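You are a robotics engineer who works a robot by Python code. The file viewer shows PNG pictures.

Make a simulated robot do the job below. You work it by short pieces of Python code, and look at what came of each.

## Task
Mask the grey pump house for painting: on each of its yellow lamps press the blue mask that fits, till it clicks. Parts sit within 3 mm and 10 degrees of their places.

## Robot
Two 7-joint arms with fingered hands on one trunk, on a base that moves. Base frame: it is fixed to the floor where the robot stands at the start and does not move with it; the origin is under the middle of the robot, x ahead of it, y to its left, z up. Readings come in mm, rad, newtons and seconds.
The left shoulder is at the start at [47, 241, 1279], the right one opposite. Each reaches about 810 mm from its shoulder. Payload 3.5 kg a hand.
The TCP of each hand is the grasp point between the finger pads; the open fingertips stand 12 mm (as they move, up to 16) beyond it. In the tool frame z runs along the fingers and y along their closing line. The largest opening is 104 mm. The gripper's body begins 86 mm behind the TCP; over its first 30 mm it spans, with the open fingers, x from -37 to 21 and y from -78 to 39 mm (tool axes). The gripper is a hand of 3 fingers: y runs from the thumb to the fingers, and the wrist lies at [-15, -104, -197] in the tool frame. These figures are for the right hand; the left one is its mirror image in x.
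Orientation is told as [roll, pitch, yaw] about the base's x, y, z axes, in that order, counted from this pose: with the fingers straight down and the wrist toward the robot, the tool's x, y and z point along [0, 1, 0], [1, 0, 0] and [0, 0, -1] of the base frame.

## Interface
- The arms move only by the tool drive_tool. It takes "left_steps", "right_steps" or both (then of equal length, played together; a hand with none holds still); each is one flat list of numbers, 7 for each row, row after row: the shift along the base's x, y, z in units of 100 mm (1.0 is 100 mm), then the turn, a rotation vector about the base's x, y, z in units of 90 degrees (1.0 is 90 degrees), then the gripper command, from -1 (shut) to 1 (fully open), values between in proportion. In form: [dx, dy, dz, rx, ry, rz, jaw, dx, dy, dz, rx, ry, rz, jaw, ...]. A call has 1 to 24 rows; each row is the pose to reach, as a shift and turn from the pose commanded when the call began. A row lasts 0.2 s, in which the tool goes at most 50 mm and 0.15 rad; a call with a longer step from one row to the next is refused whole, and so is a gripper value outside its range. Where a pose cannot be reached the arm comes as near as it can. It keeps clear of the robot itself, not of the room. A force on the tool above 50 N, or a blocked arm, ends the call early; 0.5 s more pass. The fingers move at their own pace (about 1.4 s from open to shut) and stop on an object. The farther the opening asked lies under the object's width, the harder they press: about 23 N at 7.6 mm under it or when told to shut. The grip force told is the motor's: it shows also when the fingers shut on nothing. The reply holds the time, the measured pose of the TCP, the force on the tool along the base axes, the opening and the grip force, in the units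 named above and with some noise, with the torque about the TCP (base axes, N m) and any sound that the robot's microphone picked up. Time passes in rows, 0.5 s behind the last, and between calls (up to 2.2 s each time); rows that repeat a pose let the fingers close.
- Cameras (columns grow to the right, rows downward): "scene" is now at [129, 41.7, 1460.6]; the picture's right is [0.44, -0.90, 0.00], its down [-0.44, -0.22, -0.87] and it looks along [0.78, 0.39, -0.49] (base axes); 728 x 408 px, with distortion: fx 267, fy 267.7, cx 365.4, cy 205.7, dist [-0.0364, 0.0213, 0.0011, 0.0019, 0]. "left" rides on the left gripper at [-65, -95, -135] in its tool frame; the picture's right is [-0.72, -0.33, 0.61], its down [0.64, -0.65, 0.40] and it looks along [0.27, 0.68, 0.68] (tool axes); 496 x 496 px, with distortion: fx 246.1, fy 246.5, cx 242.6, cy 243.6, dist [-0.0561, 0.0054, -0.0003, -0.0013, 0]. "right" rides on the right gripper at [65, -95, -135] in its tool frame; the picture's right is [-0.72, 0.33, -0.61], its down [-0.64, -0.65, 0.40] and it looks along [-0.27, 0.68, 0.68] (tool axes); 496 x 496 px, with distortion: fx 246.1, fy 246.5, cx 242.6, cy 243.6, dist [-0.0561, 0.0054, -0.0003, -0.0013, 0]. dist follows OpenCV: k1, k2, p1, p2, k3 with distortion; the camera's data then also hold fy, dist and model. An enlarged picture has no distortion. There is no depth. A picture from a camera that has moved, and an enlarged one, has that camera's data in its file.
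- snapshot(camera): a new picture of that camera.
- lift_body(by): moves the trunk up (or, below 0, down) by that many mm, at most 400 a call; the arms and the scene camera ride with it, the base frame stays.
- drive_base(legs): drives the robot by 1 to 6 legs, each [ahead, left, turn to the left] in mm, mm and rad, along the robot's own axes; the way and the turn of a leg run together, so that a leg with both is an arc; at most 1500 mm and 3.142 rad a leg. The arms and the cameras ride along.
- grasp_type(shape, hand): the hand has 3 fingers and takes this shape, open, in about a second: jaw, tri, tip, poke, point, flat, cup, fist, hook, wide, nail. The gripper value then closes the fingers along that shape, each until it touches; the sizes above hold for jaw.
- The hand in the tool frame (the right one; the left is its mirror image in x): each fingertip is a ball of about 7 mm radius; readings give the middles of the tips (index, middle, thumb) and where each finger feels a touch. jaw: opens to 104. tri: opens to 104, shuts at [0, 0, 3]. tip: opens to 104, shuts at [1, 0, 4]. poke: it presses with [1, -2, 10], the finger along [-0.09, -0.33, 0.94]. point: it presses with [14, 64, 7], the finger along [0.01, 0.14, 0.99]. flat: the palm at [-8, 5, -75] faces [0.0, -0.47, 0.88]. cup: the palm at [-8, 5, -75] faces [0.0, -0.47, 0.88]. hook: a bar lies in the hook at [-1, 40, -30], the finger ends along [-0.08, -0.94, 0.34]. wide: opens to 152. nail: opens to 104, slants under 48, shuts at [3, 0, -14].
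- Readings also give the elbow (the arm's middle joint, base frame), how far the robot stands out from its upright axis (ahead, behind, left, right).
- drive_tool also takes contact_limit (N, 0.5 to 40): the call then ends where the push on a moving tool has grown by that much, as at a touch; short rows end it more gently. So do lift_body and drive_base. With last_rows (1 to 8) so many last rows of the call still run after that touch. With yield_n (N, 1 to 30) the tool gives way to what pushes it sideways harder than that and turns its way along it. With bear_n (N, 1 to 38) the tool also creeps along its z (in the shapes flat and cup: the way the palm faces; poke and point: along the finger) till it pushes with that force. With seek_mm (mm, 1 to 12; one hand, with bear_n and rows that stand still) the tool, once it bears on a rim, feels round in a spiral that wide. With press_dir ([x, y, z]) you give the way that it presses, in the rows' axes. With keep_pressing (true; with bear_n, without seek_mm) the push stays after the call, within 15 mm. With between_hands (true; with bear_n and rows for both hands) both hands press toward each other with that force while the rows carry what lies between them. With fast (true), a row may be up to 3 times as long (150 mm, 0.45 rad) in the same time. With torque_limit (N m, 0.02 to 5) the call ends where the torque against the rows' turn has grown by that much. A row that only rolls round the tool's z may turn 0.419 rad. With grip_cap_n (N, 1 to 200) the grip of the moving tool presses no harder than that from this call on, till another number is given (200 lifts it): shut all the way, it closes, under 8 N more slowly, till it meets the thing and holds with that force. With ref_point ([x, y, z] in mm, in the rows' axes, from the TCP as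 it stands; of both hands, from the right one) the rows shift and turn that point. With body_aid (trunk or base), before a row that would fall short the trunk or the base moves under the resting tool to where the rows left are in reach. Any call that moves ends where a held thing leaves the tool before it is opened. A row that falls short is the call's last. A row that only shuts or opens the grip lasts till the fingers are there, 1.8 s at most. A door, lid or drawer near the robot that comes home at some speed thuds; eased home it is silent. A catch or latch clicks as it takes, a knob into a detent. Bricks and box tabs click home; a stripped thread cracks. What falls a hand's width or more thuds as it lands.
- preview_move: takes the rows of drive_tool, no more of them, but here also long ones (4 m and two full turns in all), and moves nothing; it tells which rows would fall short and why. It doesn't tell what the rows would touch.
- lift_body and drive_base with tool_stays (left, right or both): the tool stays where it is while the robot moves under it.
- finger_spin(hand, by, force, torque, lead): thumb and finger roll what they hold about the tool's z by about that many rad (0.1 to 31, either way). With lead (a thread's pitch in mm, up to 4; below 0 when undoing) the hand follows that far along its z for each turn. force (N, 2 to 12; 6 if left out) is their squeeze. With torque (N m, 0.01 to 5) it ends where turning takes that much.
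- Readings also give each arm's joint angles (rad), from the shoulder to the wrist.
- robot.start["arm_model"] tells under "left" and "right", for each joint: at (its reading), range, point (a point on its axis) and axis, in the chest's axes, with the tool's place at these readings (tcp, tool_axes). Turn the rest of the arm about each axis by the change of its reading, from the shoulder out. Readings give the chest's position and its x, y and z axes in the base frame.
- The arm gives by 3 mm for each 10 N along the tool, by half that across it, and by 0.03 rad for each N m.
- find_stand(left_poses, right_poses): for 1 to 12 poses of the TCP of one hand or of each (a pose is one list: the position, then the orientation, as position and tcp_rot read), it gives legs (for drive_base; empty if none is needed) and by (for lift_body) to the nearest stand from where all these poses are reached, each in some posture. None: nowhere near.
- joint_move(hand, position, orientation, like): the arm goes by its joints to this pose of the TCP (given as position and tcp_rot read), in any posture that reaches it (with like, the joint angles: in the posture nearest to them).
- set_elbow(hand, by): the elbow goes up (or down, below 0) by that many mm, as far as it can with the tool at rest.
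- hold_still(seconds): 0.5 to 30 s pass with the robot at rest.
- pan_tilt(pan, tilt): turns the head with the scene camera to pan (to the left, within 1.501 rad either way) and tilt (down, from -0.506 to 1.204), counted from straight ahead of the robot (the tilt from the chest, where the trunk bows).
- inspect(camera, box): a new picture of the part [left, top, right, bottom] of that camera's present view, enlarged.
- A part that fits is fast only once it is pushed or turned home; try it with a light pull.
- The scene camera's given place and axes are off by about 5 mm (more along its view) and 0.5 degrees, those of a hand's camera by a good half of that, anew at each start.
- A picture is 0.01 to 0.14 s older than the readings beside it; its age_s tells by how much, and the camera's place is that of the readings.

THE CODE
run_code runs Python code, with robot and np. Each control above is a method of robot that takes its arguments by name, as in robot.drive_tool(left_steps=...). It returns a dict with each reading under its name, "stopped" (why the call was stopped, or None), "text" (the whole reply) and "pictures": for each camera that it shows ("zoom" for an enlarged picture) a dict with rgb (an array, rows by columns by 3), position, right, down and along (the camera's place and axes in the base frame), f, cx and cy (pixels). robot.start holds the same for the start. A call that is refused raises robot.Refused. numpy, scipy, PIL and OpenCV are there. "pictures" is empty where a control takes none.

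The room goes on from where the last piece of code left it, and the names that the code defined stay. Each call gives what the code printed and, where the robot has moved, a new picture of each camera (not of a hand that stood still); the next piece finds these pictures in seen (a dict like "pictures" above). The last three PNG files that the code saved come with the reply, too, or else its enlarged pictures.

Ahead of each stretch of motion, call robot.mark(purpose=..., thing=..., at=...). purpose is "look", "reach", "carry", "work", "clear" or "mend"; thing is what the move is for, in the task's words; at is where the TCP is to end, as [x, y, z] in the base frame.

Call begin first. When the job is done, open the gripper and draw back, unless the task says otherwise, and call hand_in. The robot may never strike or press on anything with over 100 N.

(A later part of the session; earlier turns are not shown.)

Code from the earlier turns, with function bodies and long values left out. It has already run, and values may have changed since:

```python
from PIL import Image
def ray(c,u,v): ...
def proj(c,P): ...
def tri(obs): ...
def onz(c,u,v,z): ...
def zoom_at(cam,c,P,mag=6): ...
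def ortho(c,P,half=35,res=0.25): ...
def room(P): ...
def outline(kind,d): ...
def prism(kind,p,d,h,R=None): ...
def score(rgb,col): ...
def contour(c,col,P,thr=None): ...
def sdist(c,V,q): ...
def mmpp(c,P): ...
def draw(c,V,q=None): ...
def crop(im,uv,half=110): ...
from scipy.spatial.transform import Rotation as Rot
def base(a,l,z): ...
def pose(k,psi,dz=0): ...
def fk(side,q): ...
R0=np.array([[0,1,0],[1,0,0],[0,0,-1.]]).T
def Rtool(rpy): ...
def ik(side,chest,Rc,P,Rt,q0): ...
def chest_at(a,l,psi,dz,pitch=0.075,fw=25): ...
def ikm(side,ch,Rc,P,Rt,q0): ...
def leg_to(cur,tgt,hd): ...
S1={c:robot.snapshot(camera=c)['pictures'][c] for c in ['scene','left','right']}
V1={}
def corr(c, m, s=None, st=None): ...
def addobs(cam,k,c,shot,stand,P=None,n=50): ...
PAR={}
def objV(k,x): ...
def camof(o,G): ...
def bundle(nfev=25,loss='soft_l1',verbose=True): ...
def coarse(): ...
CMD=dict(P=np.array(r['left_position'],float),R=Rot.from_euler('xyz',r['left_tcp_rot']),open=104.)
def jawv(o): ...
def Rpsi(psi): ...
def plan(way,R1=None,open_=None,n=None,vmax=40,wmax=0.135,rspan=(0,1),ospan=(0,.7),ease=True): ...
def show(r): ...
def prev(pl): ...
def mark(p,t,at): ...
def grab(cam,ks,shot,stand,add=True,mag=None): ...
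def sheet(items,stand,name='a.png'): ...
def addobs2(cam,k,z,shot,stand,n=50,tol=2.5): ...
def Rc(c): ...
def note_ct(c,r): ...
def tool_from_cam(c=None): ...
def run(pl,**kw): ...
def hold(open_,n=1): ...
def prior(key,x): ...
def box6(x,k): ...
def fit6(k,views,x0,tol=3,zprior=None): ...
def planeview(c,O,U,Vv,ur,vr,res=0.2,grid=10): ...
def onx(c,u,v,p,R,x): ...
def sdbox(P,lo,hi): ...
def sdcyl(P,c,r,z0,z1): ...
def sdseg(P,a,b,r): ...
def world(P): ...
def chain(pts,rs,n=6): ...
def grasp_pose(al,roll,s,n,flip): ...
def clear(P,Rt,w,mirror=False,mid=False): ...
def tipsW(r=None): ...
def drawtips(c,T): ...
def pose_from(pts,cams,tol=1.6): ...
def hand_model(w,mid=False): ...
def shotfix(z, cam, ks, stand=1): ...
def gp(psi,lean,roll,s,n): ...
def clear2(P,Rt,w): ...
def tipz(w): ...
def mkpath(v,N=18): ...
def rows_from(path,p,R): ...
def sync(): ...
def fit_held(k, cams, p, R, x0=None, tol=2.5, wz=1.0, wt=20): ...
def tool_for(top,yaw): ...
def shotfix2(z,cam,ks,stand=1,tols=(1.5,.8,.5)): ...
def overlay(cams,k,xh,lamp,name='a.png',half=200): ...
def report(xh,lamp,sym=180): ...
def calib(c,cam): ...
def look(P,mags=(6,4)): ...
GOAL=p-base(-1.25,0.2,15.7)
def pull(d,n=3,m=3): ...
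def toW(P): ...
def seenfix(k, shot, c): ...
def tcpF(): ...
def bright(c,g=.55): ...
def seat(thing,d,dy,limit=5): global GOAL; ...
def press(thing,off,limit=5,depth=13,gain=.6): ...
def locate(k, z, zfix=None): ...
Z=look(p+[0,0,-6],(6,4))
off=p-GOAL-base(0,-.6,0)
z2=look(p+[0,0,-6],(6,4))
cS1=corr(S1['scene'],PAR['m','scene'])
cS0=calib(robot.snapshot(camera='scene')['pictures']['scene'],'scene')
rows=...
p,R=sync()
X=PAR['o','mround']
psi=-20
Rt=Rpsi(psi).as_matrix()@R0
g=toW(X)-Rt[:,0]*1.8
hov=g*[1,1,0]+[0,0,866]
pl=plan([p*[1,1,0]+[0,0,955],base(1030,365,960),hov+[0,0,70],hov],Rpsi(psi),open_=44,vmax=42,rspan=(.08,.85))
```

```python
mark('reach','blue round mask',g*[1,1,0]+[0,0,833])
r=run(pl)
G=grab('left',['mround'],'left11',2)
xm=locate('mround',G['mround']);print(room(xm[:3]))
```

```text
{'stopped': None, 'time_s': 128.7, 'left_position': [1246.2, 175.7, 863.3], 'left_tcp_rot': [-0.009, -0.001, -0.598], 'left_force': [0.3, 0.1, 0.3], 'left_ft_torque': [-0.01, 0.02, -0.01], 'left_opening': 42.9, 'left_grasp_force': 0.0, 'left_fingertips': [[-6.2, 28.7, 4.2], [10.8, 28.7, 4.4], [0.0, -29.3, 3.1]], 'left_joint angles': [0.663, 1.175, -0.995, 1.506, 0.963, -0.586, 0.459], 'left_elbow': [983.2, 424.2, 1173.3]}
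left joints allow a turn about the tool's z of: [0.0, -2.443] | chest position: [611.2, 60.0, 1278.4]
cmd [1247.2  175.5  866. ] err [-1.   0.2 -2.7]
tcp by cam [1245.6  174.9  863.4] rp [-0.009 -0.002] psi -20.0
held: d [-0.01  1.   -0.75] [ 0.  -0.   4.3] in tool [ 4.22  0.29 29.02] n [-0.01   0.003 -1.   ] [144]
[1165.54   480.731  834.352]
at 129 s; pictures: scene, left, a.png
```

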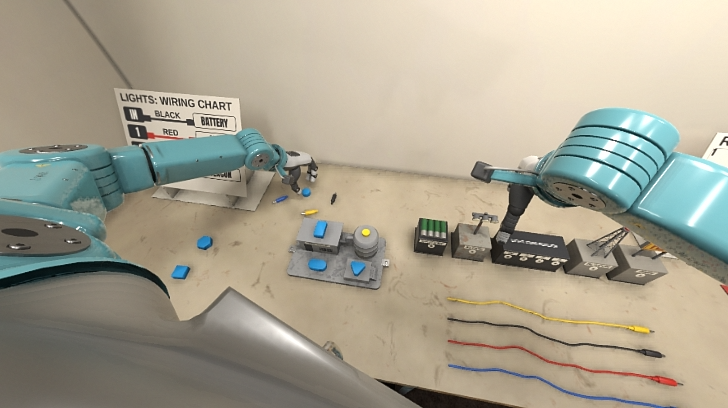

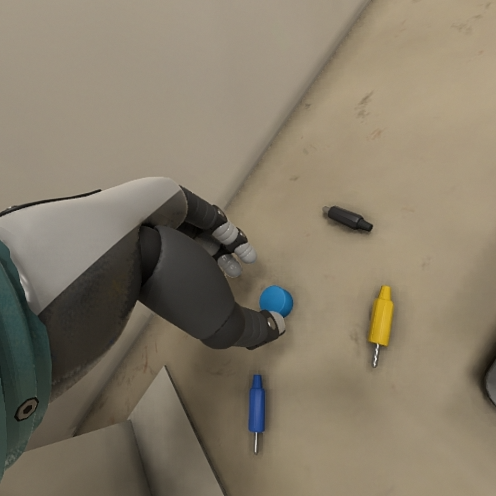

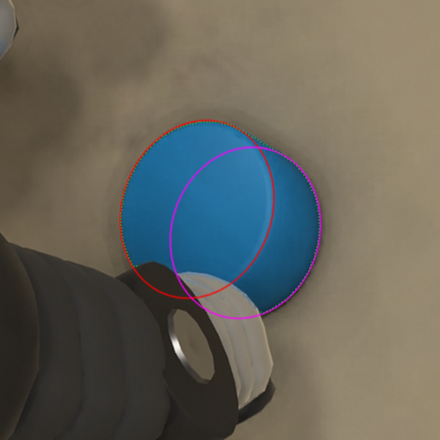

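```python
p,R=tool_from_cam();bias=p-CMD['P']
g=xm[:3]-R[:,0]*1.9+R[:,1]*.5;g[2]=833.0
mark('reach','blue round mask',g)
r=run(plan([g-bias+[0,0,14],g-bias+[0,0,4]],n=4,open_=36))
p,R=tool_from_cam();off=p-g;print('off',R.T@off)
w=CMD['P']-off*[.5,.5,1]
r=run(plan([w+[0,0,1.5],w-[0,0,.4]],n=4,ease=False),contact_limit=2.5)
p,R=tool_from_cam();print('off',R.T@(p-g))
Z=look(X[:3],(6,4.5));Image.fromarray(drawtips(corr(Z['left'],PAR['m','left']),tipsW())).save('b.png')
xm=locate('mround',Z['left'])
```

```text
{'stopped': None, 'time_s': 130.0, 'left_position': [1247.3, 176.0, 839.3], 'left_tcp_rot': [-0.007, -0.001, -0.598], 'left_force': [0.0, 0.7, 0.2], 'left_ft_torque': [0.01, 0.02, -0.02], 'left_opening': 37.0, 'left_grasp_force': 0.1, 'left_fingertips': [[-5.9, 24.8, 3.5], [11.0, 24.4, 4.5], [-0.3, -25.7, 3.3]], 'left_joint angles': [0.641, 1.127, -1.007, 1.429, 0.953, -0.534, 0.435], 'left_elbow': [982.9, 417.4, 1157.1]}
left joints allow a turn about the tool's z of: [0.0, -2.269] | chest position: [611.2, 60.0, 1278.5]
cmd [1249.   176.7  839.6] err [-1.7 -0.7 -0.3]
tcp by cam [1246.9  175.9  838.7] rp [-0.007 -0.001] psi -20.1
off [-0.564 -0.354 -5.691]
{'stopped': None, 'time_s': 131.1, 'left_position': [1246.3, 175.8, 832.2], 'left_tcp_rot': [-0.007, -0.001, -0.598], 'left_force': [0.5, -0.4, 0.8], 'left_ft_torque': [0.02, 0.03, -0.02], 'left_opening': 34.5, 'left_grasp_force': 0.1, 'left_fingertips': [[-5.9, 24.8, 3.5], [11.0, 24.4, 4.5], [-0.3, -25.7, 3.3]], 'left_joint angles': [0.635, 1.114, -1.009, 1.41, 0.949, -0.524, 0.429], 'left_elbow': [982.3, 412.9, 1156.0]}
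left_touch: [-, -, [-4.0, -29.3, 11.9]] | left joints allow a turn about the tool's z of: [0.0, -2.269] | chest position: [611.2, 60.0, 1278.4]
cmd [1249.3  176.8  833.5] err [-3.  -1.  -1.3]
tcp by cam [1246.8  175.3  832.7] rp [-0.007 -0.003] psi -20.1
off [-1.036 -0.137  0.264]
held: d [ 0.46  0.26 -0.29] [ 0.1 -0.  -4.6] in tool [ 2.58  0.45 -2.08] n [-0.009  0.004 -1.   ] [102]
at 131 s; pictures: scene, left, b.png, a.png
```

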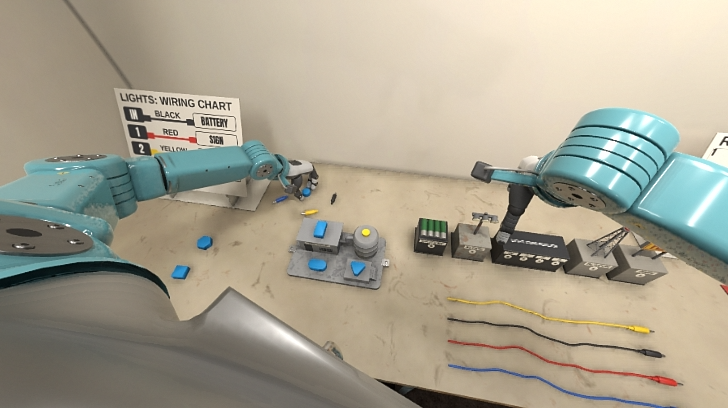

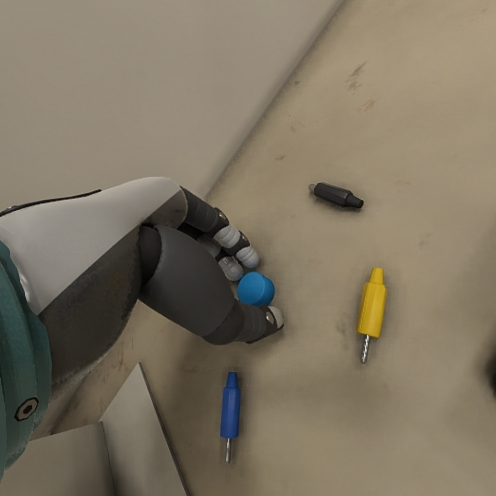

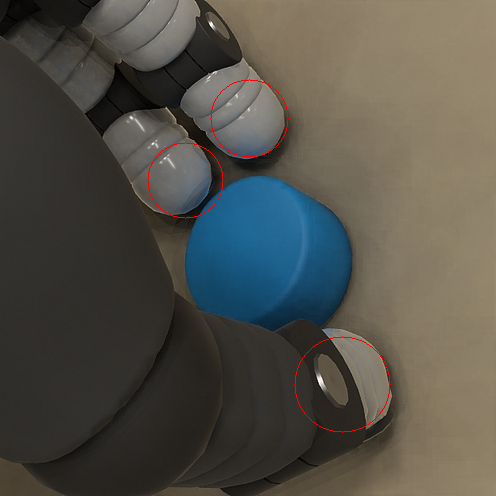

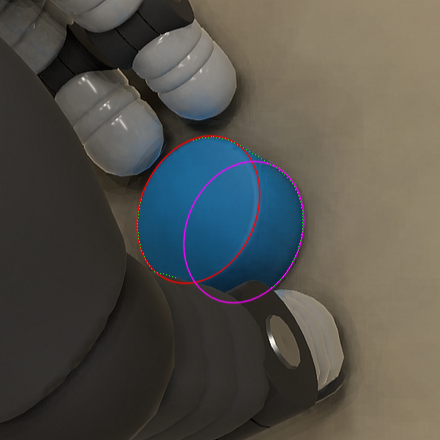

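```python
mark('reach','blue round mask',CMD['P'])
r=run(hold(8),grip_cap_n=10)
p,R=tool_from_cam();Z=look(X[:3],(6,4.5))
xh=fit_held('mround',[corr(Z['left'],PAR['m','left'])],p,R,xm,wz=3,wt=60,tol=3)
INH=dict(p=R.T@(xh[:3]-p),R=R.T@Rot.from_rotvec(xh[3:]).as_matrix())
L=PAR['o','lround'];Rg=Rpsi(-65);Pt=toW(L)+[0,0,12.5+17]-(Rg.as_matrix()@R0)@INH['p'];print(room(Pt),r['left_touch'])
ok=all(t is not None and len(t)==3 for t in r['left_touch']) and 14<r['left_opening']<24
p,R=sync()
pl=plan([p+[0,0,90],(p+Pt)/2*[1,1,0]+[0,0,962],Pt+[0,0,26],Pt],Rg,vmax=32,rspan=(.25,.9))
print([(room(p+q[:3]*100).round().tolist(),round(-20+q[5]*90)) for q in pl[0]])
pv=prev(pl)
if ok and 'every row is in reach' in pv['text']:
    mark('carry','blue round mask',L[:3]+[0,0,2.3])
    r=run(pl)
    p,R=tool_from_cam();pf,Rf=tcpF()
    Z=look(p+[0,0,-14],(6,4))
    Image.fromarray(Z['left']['rgb']).save('b.png');Image.fromarray(Z['scene']['rgb']).save('c.png')
```

```text
{'stopped': None, 'time_s': 132.1, 'left_position': [1246.2, 176.1, 832.3], 'left_tcp_rot': [-0.007, -0.001, -0.598], 'left_force': [-0.2, -0.1, 1.1], 'left_ft_torque': [-0.01, -0.02, 0.0], 'left_opening': 15.9, 'left_grasp_force': 9.7, 'left_fingertips': [[-5.9, 15.0, 4.1], [11.3, 15.8, 4.3], [0.5, -17.0, 3.0]], 'left_joint angles': [0.635, 1.114, -1.009, 1.41, 0.949, -0.524, 0.429], 'left_elbow': [982.3, 414.4, 1153.1]}
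left_mean force: [-0.13, -0.05, 0.74] | left_touch: [[-5.7, 11.3, 4.4], [7.8, 12.0, 4.1], [1.5, -11.5, 3.4]] | left joints allow a turn about the tool's z of: [0.0, -2.269] | chest position: [611.1, 60.0, 1278.4]
cmd [1249.3  176.8  833.5] err [-3.1 -0.7 -1.2]
tcp by cam [1246.7  175.5  832.8] rp [-0.006 -0.003] psi -20.1
held: d [ 1.24  0.58 -0.03] [ 0.2 -0.  -0.3] in tool [ 3.65  1.36 -1.96] n [-0.011  0.006 -1.   ] [127]
[1001.713  268.765  935.38 ] [[-5.7, 11.3, 4.4], [7.8, 12.0, 4.1], [1.5, -11.5, 3.4]]
[([1165.0, 478.0, 837.0], -20), ([1165.0, 478.0, 848.0], -20), ([1165.0, 478.0, 867.0], -20), ([1163.0, 476.0, 893.0], -20), ([1153.0, 463.0, 918.0], -22), ([1138.0, 444.0, 934.0], -27), ([1120.0, 421.0, 944.0], -32), ([1102.0, 398.0, 951.0], -37), ([1084.0, 375.0, 957.0], -41), ([1066.0, 351.0, 960.0], -46), ([1047.0, 327.0, 962.0], -51), ([1029.0, 303.0, 961.0], -56), ([1013.0, 283.0, 958.0], -61), ([1003.0, 270.0, 950.0], -65), ([1002.0, 269.0, 939.0], -65), ([1002.0, 269.0, 935.0], -65)]
16 rows: every row is in reach
left fingertips at the last pose, as now bent (base frame): [[1035.0, -2.0, 930.0], [1051.0, 0.0, 930.0], [1034.0, 30.0, 931.0]]
{'stopped': None, 'time_s': 135.6, 'left_position': [1037.6, 14.0, 934.3], 'left_tcp_rot': [0.003, 0.003, -1.382], 'left_force': [0.5, 0.4, -1.3], 'left_ft_torque': [-0.03, -0.01, 0.03], 'left_opening': 16.0, 'left_grasp_force': 10.7, 'left_fingertips': [[-5.9, 15.0, 4.1], [11.8, 15.8, 4.1], [-0.1, -16.3, 2.2]], 'left_joint angles': [0.766, 1.063, -1.061, 2.114, 0.967, -0.894, 0.197], 'left_elbow': [996.7, 396.2, 1156.3]}
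left_touch: [[-4.6, 10.9, 3.1], [9.5, 12.1, 4.0], [0.6, -10.0, 3.0]] | left joints allow a turn about the tool's z of: [3.316, -1.396] | chest position: [610.2, 59.8, 1280.4]
cmd [1037.1   13.   935.4] err [ 0.5  1.  -1.1]
tcp by cam [1036.9   12.7  934.7] rp [0.002 0.003] psi -65.0
at 136 s; pictures: scene, left, a.png, b.png, c.png
```

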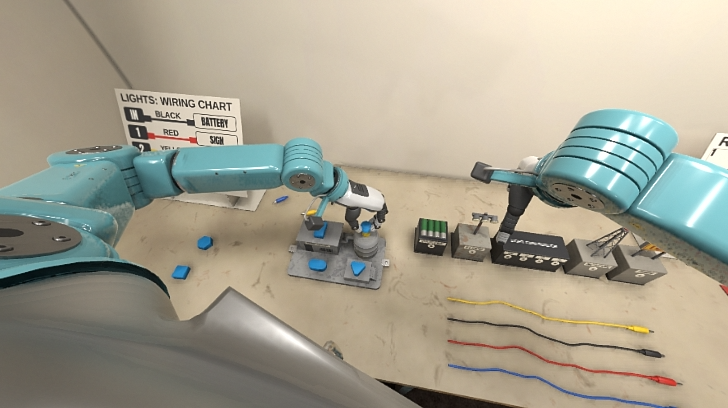

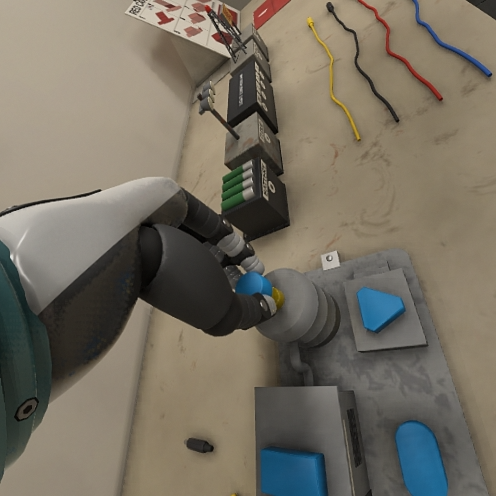

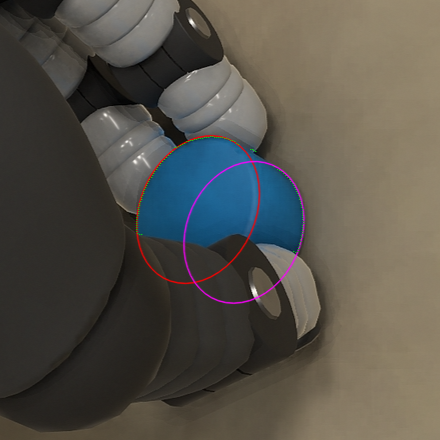

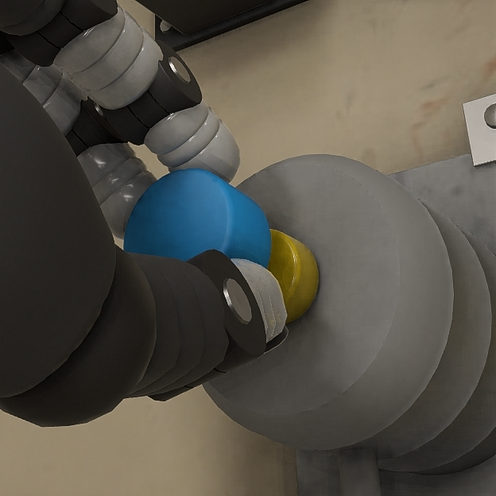

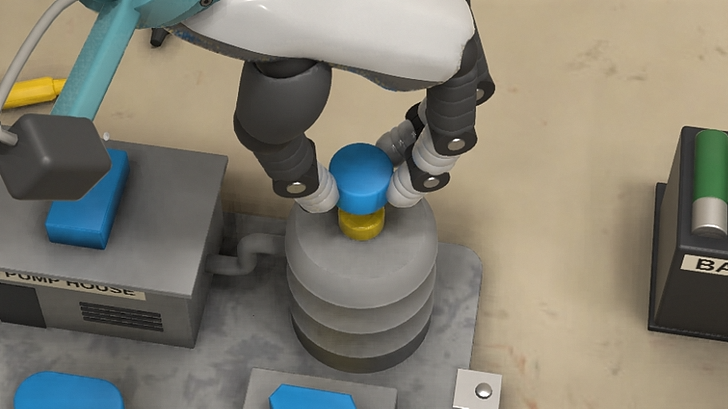

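```python
cL=shotfix2(Z['left'],'left',['lround'],2,tols=(2.2,1,.5));cS=shotfix2(Z['scene'],'scene',['lround'],2)
x0=np.r_[pf+Rf@INH['p'],Rot.from_matrix(Rf@INH['R']).as_rotvec()]
print('by kinematics:');report(x0,'lround')
xh=fit_held('mround',[cL],pf,Rf,x0,wz=3,wt=50,tol=3);report(xh,'lround')
xh=fit_held('mround',[cS],pf,Rf,x0,wz=3,wt=50,tol=3);report(xh,'lround')
xh=fit_held('mround',[cL,cS],pf,Rf,x0,wz=.7,wt=40,tol=3);d,dy=report(xh,'lround')
overlay([cL,cS],'mround',xh,'lround','b.png',160)
```

```text
left shot [ 0.78  0.37 -0.04 -0.38  0.73 -0.18] {'lround': 90}
scene shot [ 0.   -0.   -0.01 -0.04  0.01 -0.01] {'lround': 67}
by kinematics:
mask bottom - lamp top (room) [ 0.07 -0.19 16.45] dyaw -50.77 tilt [-0.008 -0.013  1.   ]
held: d [-0.38  0.47 -0.23] [ 0.4 -0.2  0.6] in tool [ 3.36  0.82 -1.74] n [-0.016  0.012 -1.   ] [118]
mask bottom - lamp top (room) [-0.4   0.27 16.23] dyaw -50.12 tilt [-0.01  -0.021  1.   ]
held: d [-0.52  0.5  -0.18] [0.2 0.1 3.7] in tool [ 3.23  0.77 -1.78] n [-0.009  0.011 -1.   ] [145]
mask bottom - lamp top (room) [-0.61  0.22 16.27] dyaw -47.04 tilt [-0.004 -0.017  1.   ]
held: d [-0.4   0.44 -0.34] [ 0.6 -0.3  0.7] in tool [ 3.34  0.85 -1.62] n [-0.019  0.015 -1.   ] [117, 146]
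mask bottom - lamp top (room) [-0.39  0.28 16.12] dyaw -50.11 tilt [-0.011 -0.024  1.   ]
at 136 s; pictures: a.png, b.png
```

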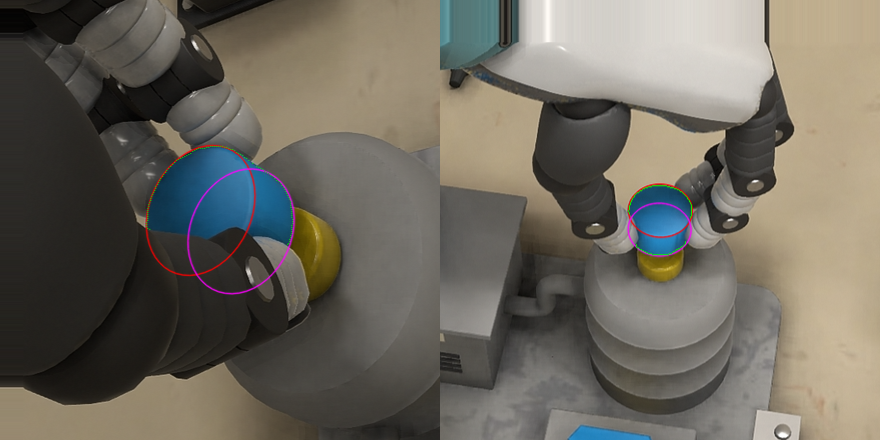

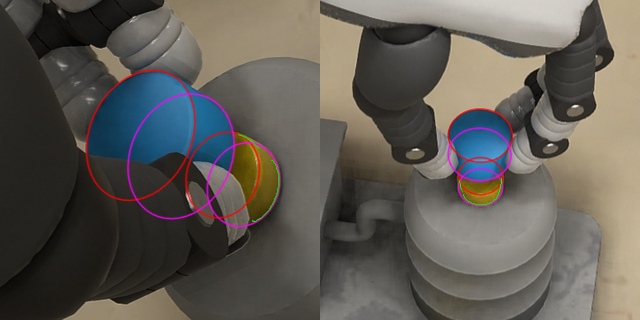

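```python
off=seat('blue round mask',base(-.45,.25,16.2),0)
r=press('blue round mask',off,limit=6,depth=14,gain=.5)
p,R=tool_from_cam();Z=look(p+[0,0,-6],(6,4))
Image.fromarray(bright(Z['left'],.8)['rgb']).save('b.png');Image.fromarray(Z['scene']['rgb']).save('c.png')
```

```text
{'stopped': None, 'time_s': 136.9, 'left_position': [1037.4, 12.1, 919.6], 'left_tcp_rot': [0.005, 0.003, -1.382], 'left_force': [-0.2, 0.9, -1.0], 'left_ft_torque': [0.03, 0.02, 0.02], 'left_opening': 16.0, 'left_grasp_force': 10.4, 'left_fingertips': [[-5.9, 15.0, 4.1], [11.8, 15.8, 4.1], [-0.1, -16.3, 2.2]], 'left_joint angles': [0.744, 1.049, -1.072, 2.084, 0.944, -0.866, 0.187], 'left_elbow': [993.5, 394.6, 1150.8]}
left_touch: [[-3.6, 11.4, 3.6], [7.9, 11.7, 4.2], [0.7, -10.8, 3.0]] | left joints allow a turn about the tool's z of: [3.316, -1.571] | chest position: [610.2, 59.8, 1280.4]
cmd [1037.4   12.7  921.7] err [-0.  -0.6 -2.1]
tcp by cam [1037.7   12.8  921. ] rp [0.005 0.003] psi -64.9
off [0.265 0.514 2.443]
{'stopped': "stopped in row 13 (left hand): the force on the tool changed by as much as was asked; the commanded pose now lies on the row's line, as far along as the tool got", 'time_s': 140.1, 'left_position': [1037.4, 12.4, 910.9], 'left_tcp_rot': [0.003, 0.003, -1.382], 'left_force': [-0.4, -1.4, -0.1], 'left_ft_torque': [-0.04, 0.0, -0.01], 'left_opening': 16.5, 'left_grasp_force': 9.7, 'left_fingertips': [[-6.6, 14.1, 2.5], [12.2, 14.9, 2.8], [-0.3, -17.0, 1.9]], 'left_joint angles': [0.724, 1.038, -1.079, 2.063, 0.925, -0.845, 0.182], 'left_elbow': [993.5, 391.5, 1147.3]}
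left_touch: [[-4.4, 10.5, 5.3], [8.6, 10.5, 3.4], [0.6, -12.2, 2.8]] | left joints allow a turn about the tool's z of: [3.316, -1.571] | chest position: [610.1, 59.5, 1280.3] | heard: snap | stopped in row 13 (left hand): the force on the tool changed by as much as was asked; the commanded pose now lies on the row's line, as far along as the tool got
cmd [1037.4   12.4  910.9] err [ 0.2 -0.   4.2]
tcp by cam [1037.3   13.5  910.2] rp [0.003 0.003] psi -65.0
off [-0.323  1.069 -8.329]
at 140 s; pictures: scene, left, b.png, c.png
```

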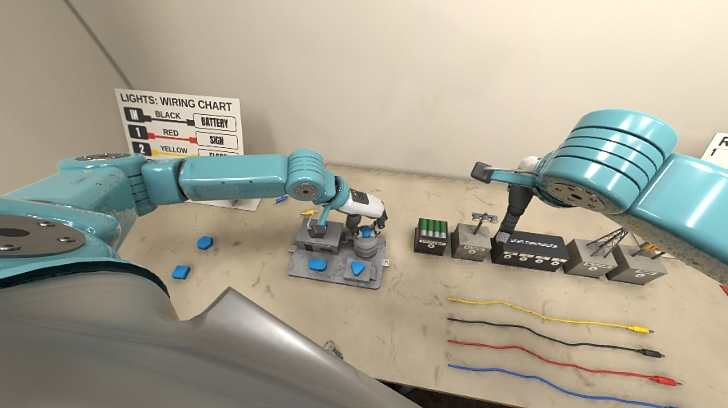

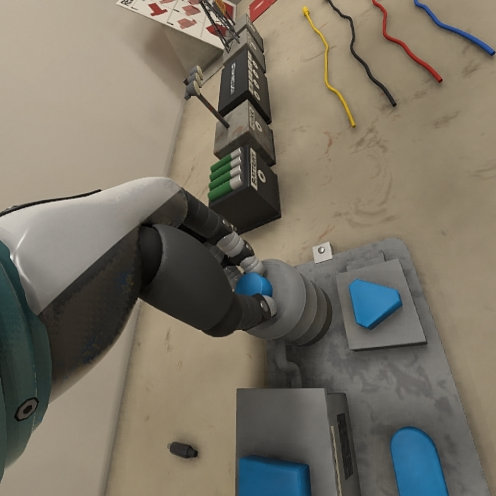

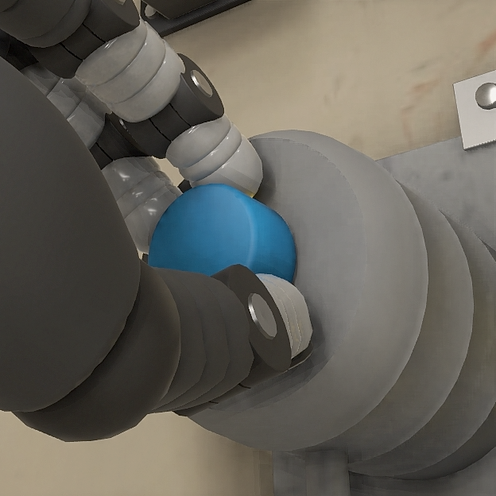

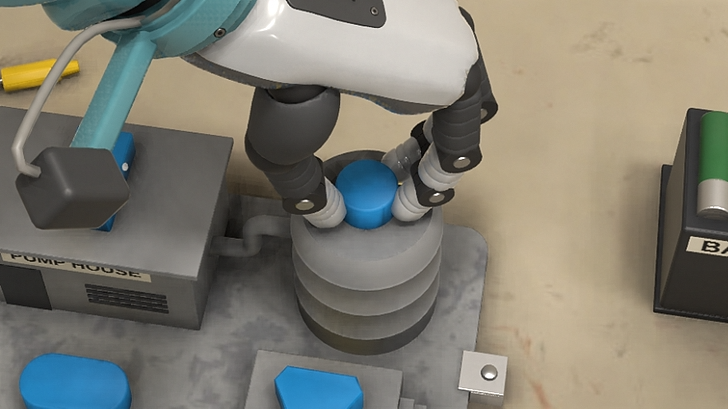

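```python
mark('work','blue round mask',CMD['P']+[0,0,1.1])
r=pull([0,-0.3,1.1],2,4)
```

```text
{'stopped': None, 'time_s': 141.3, 'left_position': [1037.4, 12.4, 911.1], 'left_tcp_rot': [0.003, 0.003, -1.382], 'left_force': [-0.7, -1.3, -2.1], 'left_ft_torque': [-0.05, -0.01, 0.01], 'left_opening': 16.5, 'left_grasp_force': 10.3, 'left_fingertips': [[-6.6, 14.1, 2.5], [12.2, 14.9, 2.8], [-0.3, -17.0, 1.9]], 'left_joint angles': [0.726, 1.037, -1.079, 2.063, 0.925, -0.848, 0.182], 'left_elbow': [993.5, 391.5, 1147.3]}
left_mean force: [-0.01, -1.67, -1.63] | left_touch: [[-3.9, 10.0, 3.3], [8.4, 10.9, 3.3], [0.5, -10.6, 2.8]] | left joints allow a turn about the tool's z of: [3.316, -1.571] | chest position: [610.3, 59.7, 1280.3]
cmd [1037.4   12.1  912. ] err [ 0.   0.3 -0.9]
tcp by cam [1037.3   13.5  910.3] rp [0.003 0.004] psi -64.9
at 141 s; pictures: scene
```

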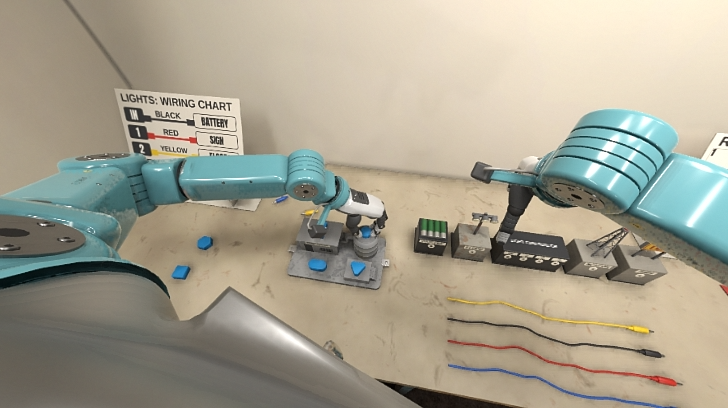

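```python
end=base(930,450,1040)
mark('clear','blue round mask',end)
P0=CMD['P'].copy()
rows=[[0,0,-.01,0,0,0,jawv(24)],[0,0,-.01,0,0,0,jawv(34)],[0,0,0,0,0,0,jawv(42)]]
CMD['open']=42.
pl=plan([P0+[0,0,70],end],None,open_=104,vmax=38,ospan=(.2,1))
r=run((np.vstack([rows,pl[0]]),pl[1]))
cS0=calib(robot.snapshot(camera='scene')['pictures']['scene'],'scene')
zs=zoom_at('scene',cS0,base(975,335,860),4.2);Image.fromarray(zs['rgb']).save('c.png')
p,R=tool_from_cam()
cl0=calib(robot.snapshot(camera='left')['pictures']['left'],'left')
for k in ['rect','oval','tri','round']:
    L=PAR['o','l'+k];z=calib(zoom_at('scene',cS0,L[:3],6),'scene')
    x0=np.r_[L[:3]+[0,0,4.6],0,0,L[3]]
    xh=fit_held('m'+k,[z],p,R,x0,wz=1.5,wt=40,tol=2.5);print(k,end=' ');report(xh,'l'+k,120 if k=='tri' else 180)
for k in ['mhex','msq']:
    a=calib(zoom_at('scene',cS0,onz(cS0,*( (205,241) if k=='mhex' else (181,271)),830),6),'scene')
    b=corr(V1['scene',k],PAR['m','scene']);P=onz(cS0,*((205,241) if k=='mhex' else (181,271)),829)
    qa=contour(a,'b',P);qb=contour(b,'b',P)
    print(k,room(onz(a,*(qa.min(0)+qa.max(0))/2,829)).round(1),room(onz(b,*(qb.min(0)+qb.max(0))/2,829)).round(1))
```

```text
{'stopped': None, 'time_s': 145.2, 'left_position': [1013.7, 207.7, 1038.6], 'left_tcp_rot': [0.005, 0.003, -1.382], 'left_force': [0.3, -0.9, -0.7], 'left_ft_torque': [0.02, -0.01, 0.0], 'left_opening': 96.9, 'left_grasp_force': 0.0, 'left_fingertips': [[-6.3, 58.2, 2.8], [10.5, 59.1, 3.8], [-0.2, -58.9, 1.4]], 'left_joint angles': [0.784, 1.998, -1.112, 2.417, 1.887, -0.501, -0.553], 'left_elbow': [866.3, 520.6, 1362.6]}
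left joints allow a turn about the tool's z of: [3.491, 0.0] | chest position: [610.3, 59.8, 1280.3]
cmd [1012.3  206.3 1040. ] err [ 1.4  1.4 -1.4]
tcp by cam [1013.9  208.5 1038.6] rp [0.003 0.002] psi -64.9
held: d [-0.18  0.11  0.69] [-1.  -0.4 -0.6] in tool [ 36.89  95.91 141.2 ] n [-0.    -0.021 -1.   ] [295]
rect mask bottom - lamp top (room) [-0.06 -0.12 -7.11] dyaw -0.62 tilt [-0.011  0.015  1.   ]
held: d [-0.33 -0.2   0.48] [ 0.3 -0.1  0.4] in tool [-26.78  71.66 194.67] n [ 0.     0.002 -1.   ] [283]
oval mask bottom - lamp top (room) [-0.26 -0.21 -7.32] dyaw 0.44 tilt [-0.    -0.006  1.   ]
held: d [-0.01 -0.04  0.25] [ 0.   0.1 -0.8] in tool [-66.83 161.88 177.29] n [ 0.005 -0.002 -1.   ] [254]
tri mask bottom - lamp top (room) [-0.01 -0.05 -7.55] dyaw -0.79 tilt [0.001 0.    1.   ]
held: d [-0.25  0.09  0.64] [-0.2  0.1  1.5] in tool [ -9.67 197.74 125.1 ] n [ 0.005 -0.005 -1.   ] [193]
round mask bottom - lamp top (room) [-0.27 -0.01 -7.16] dyaw 1.51 tilt [0.001 0.003 1.   ]
mhex [950.2 692.  829. ] [950.  691.8 829. ]
msq [863.2 705.9 829. ] [862.8 705.7 829. ]
at 147 s; pictures: scene, left, c.png, a.png
```

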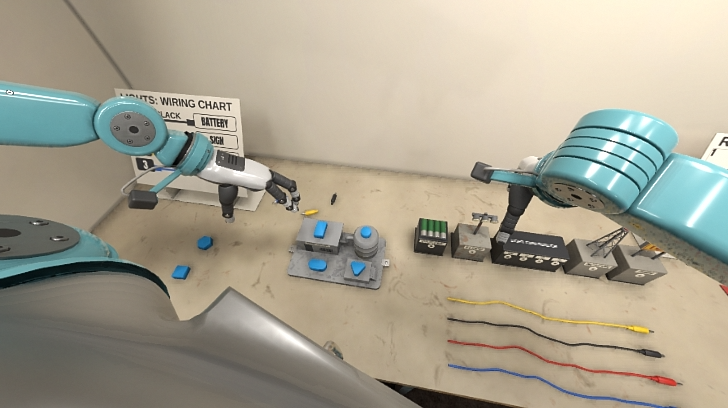

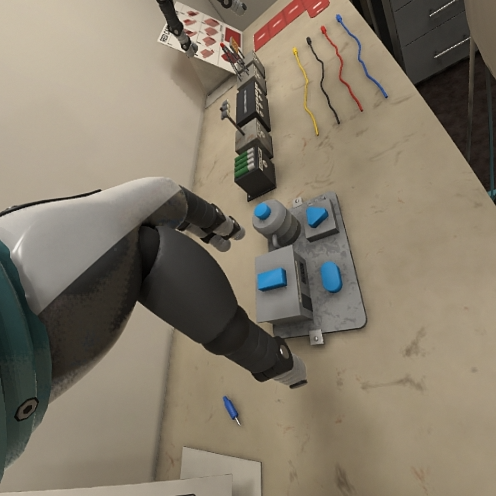

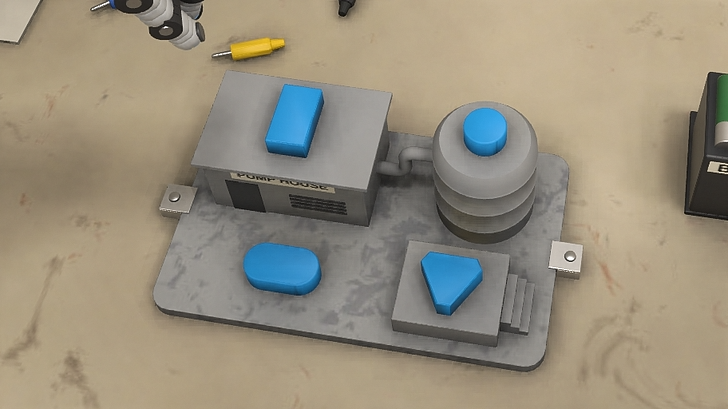

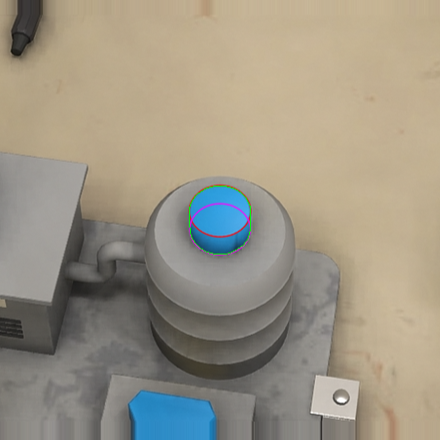

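Request:
hand_in()

```text
Handed in.
```

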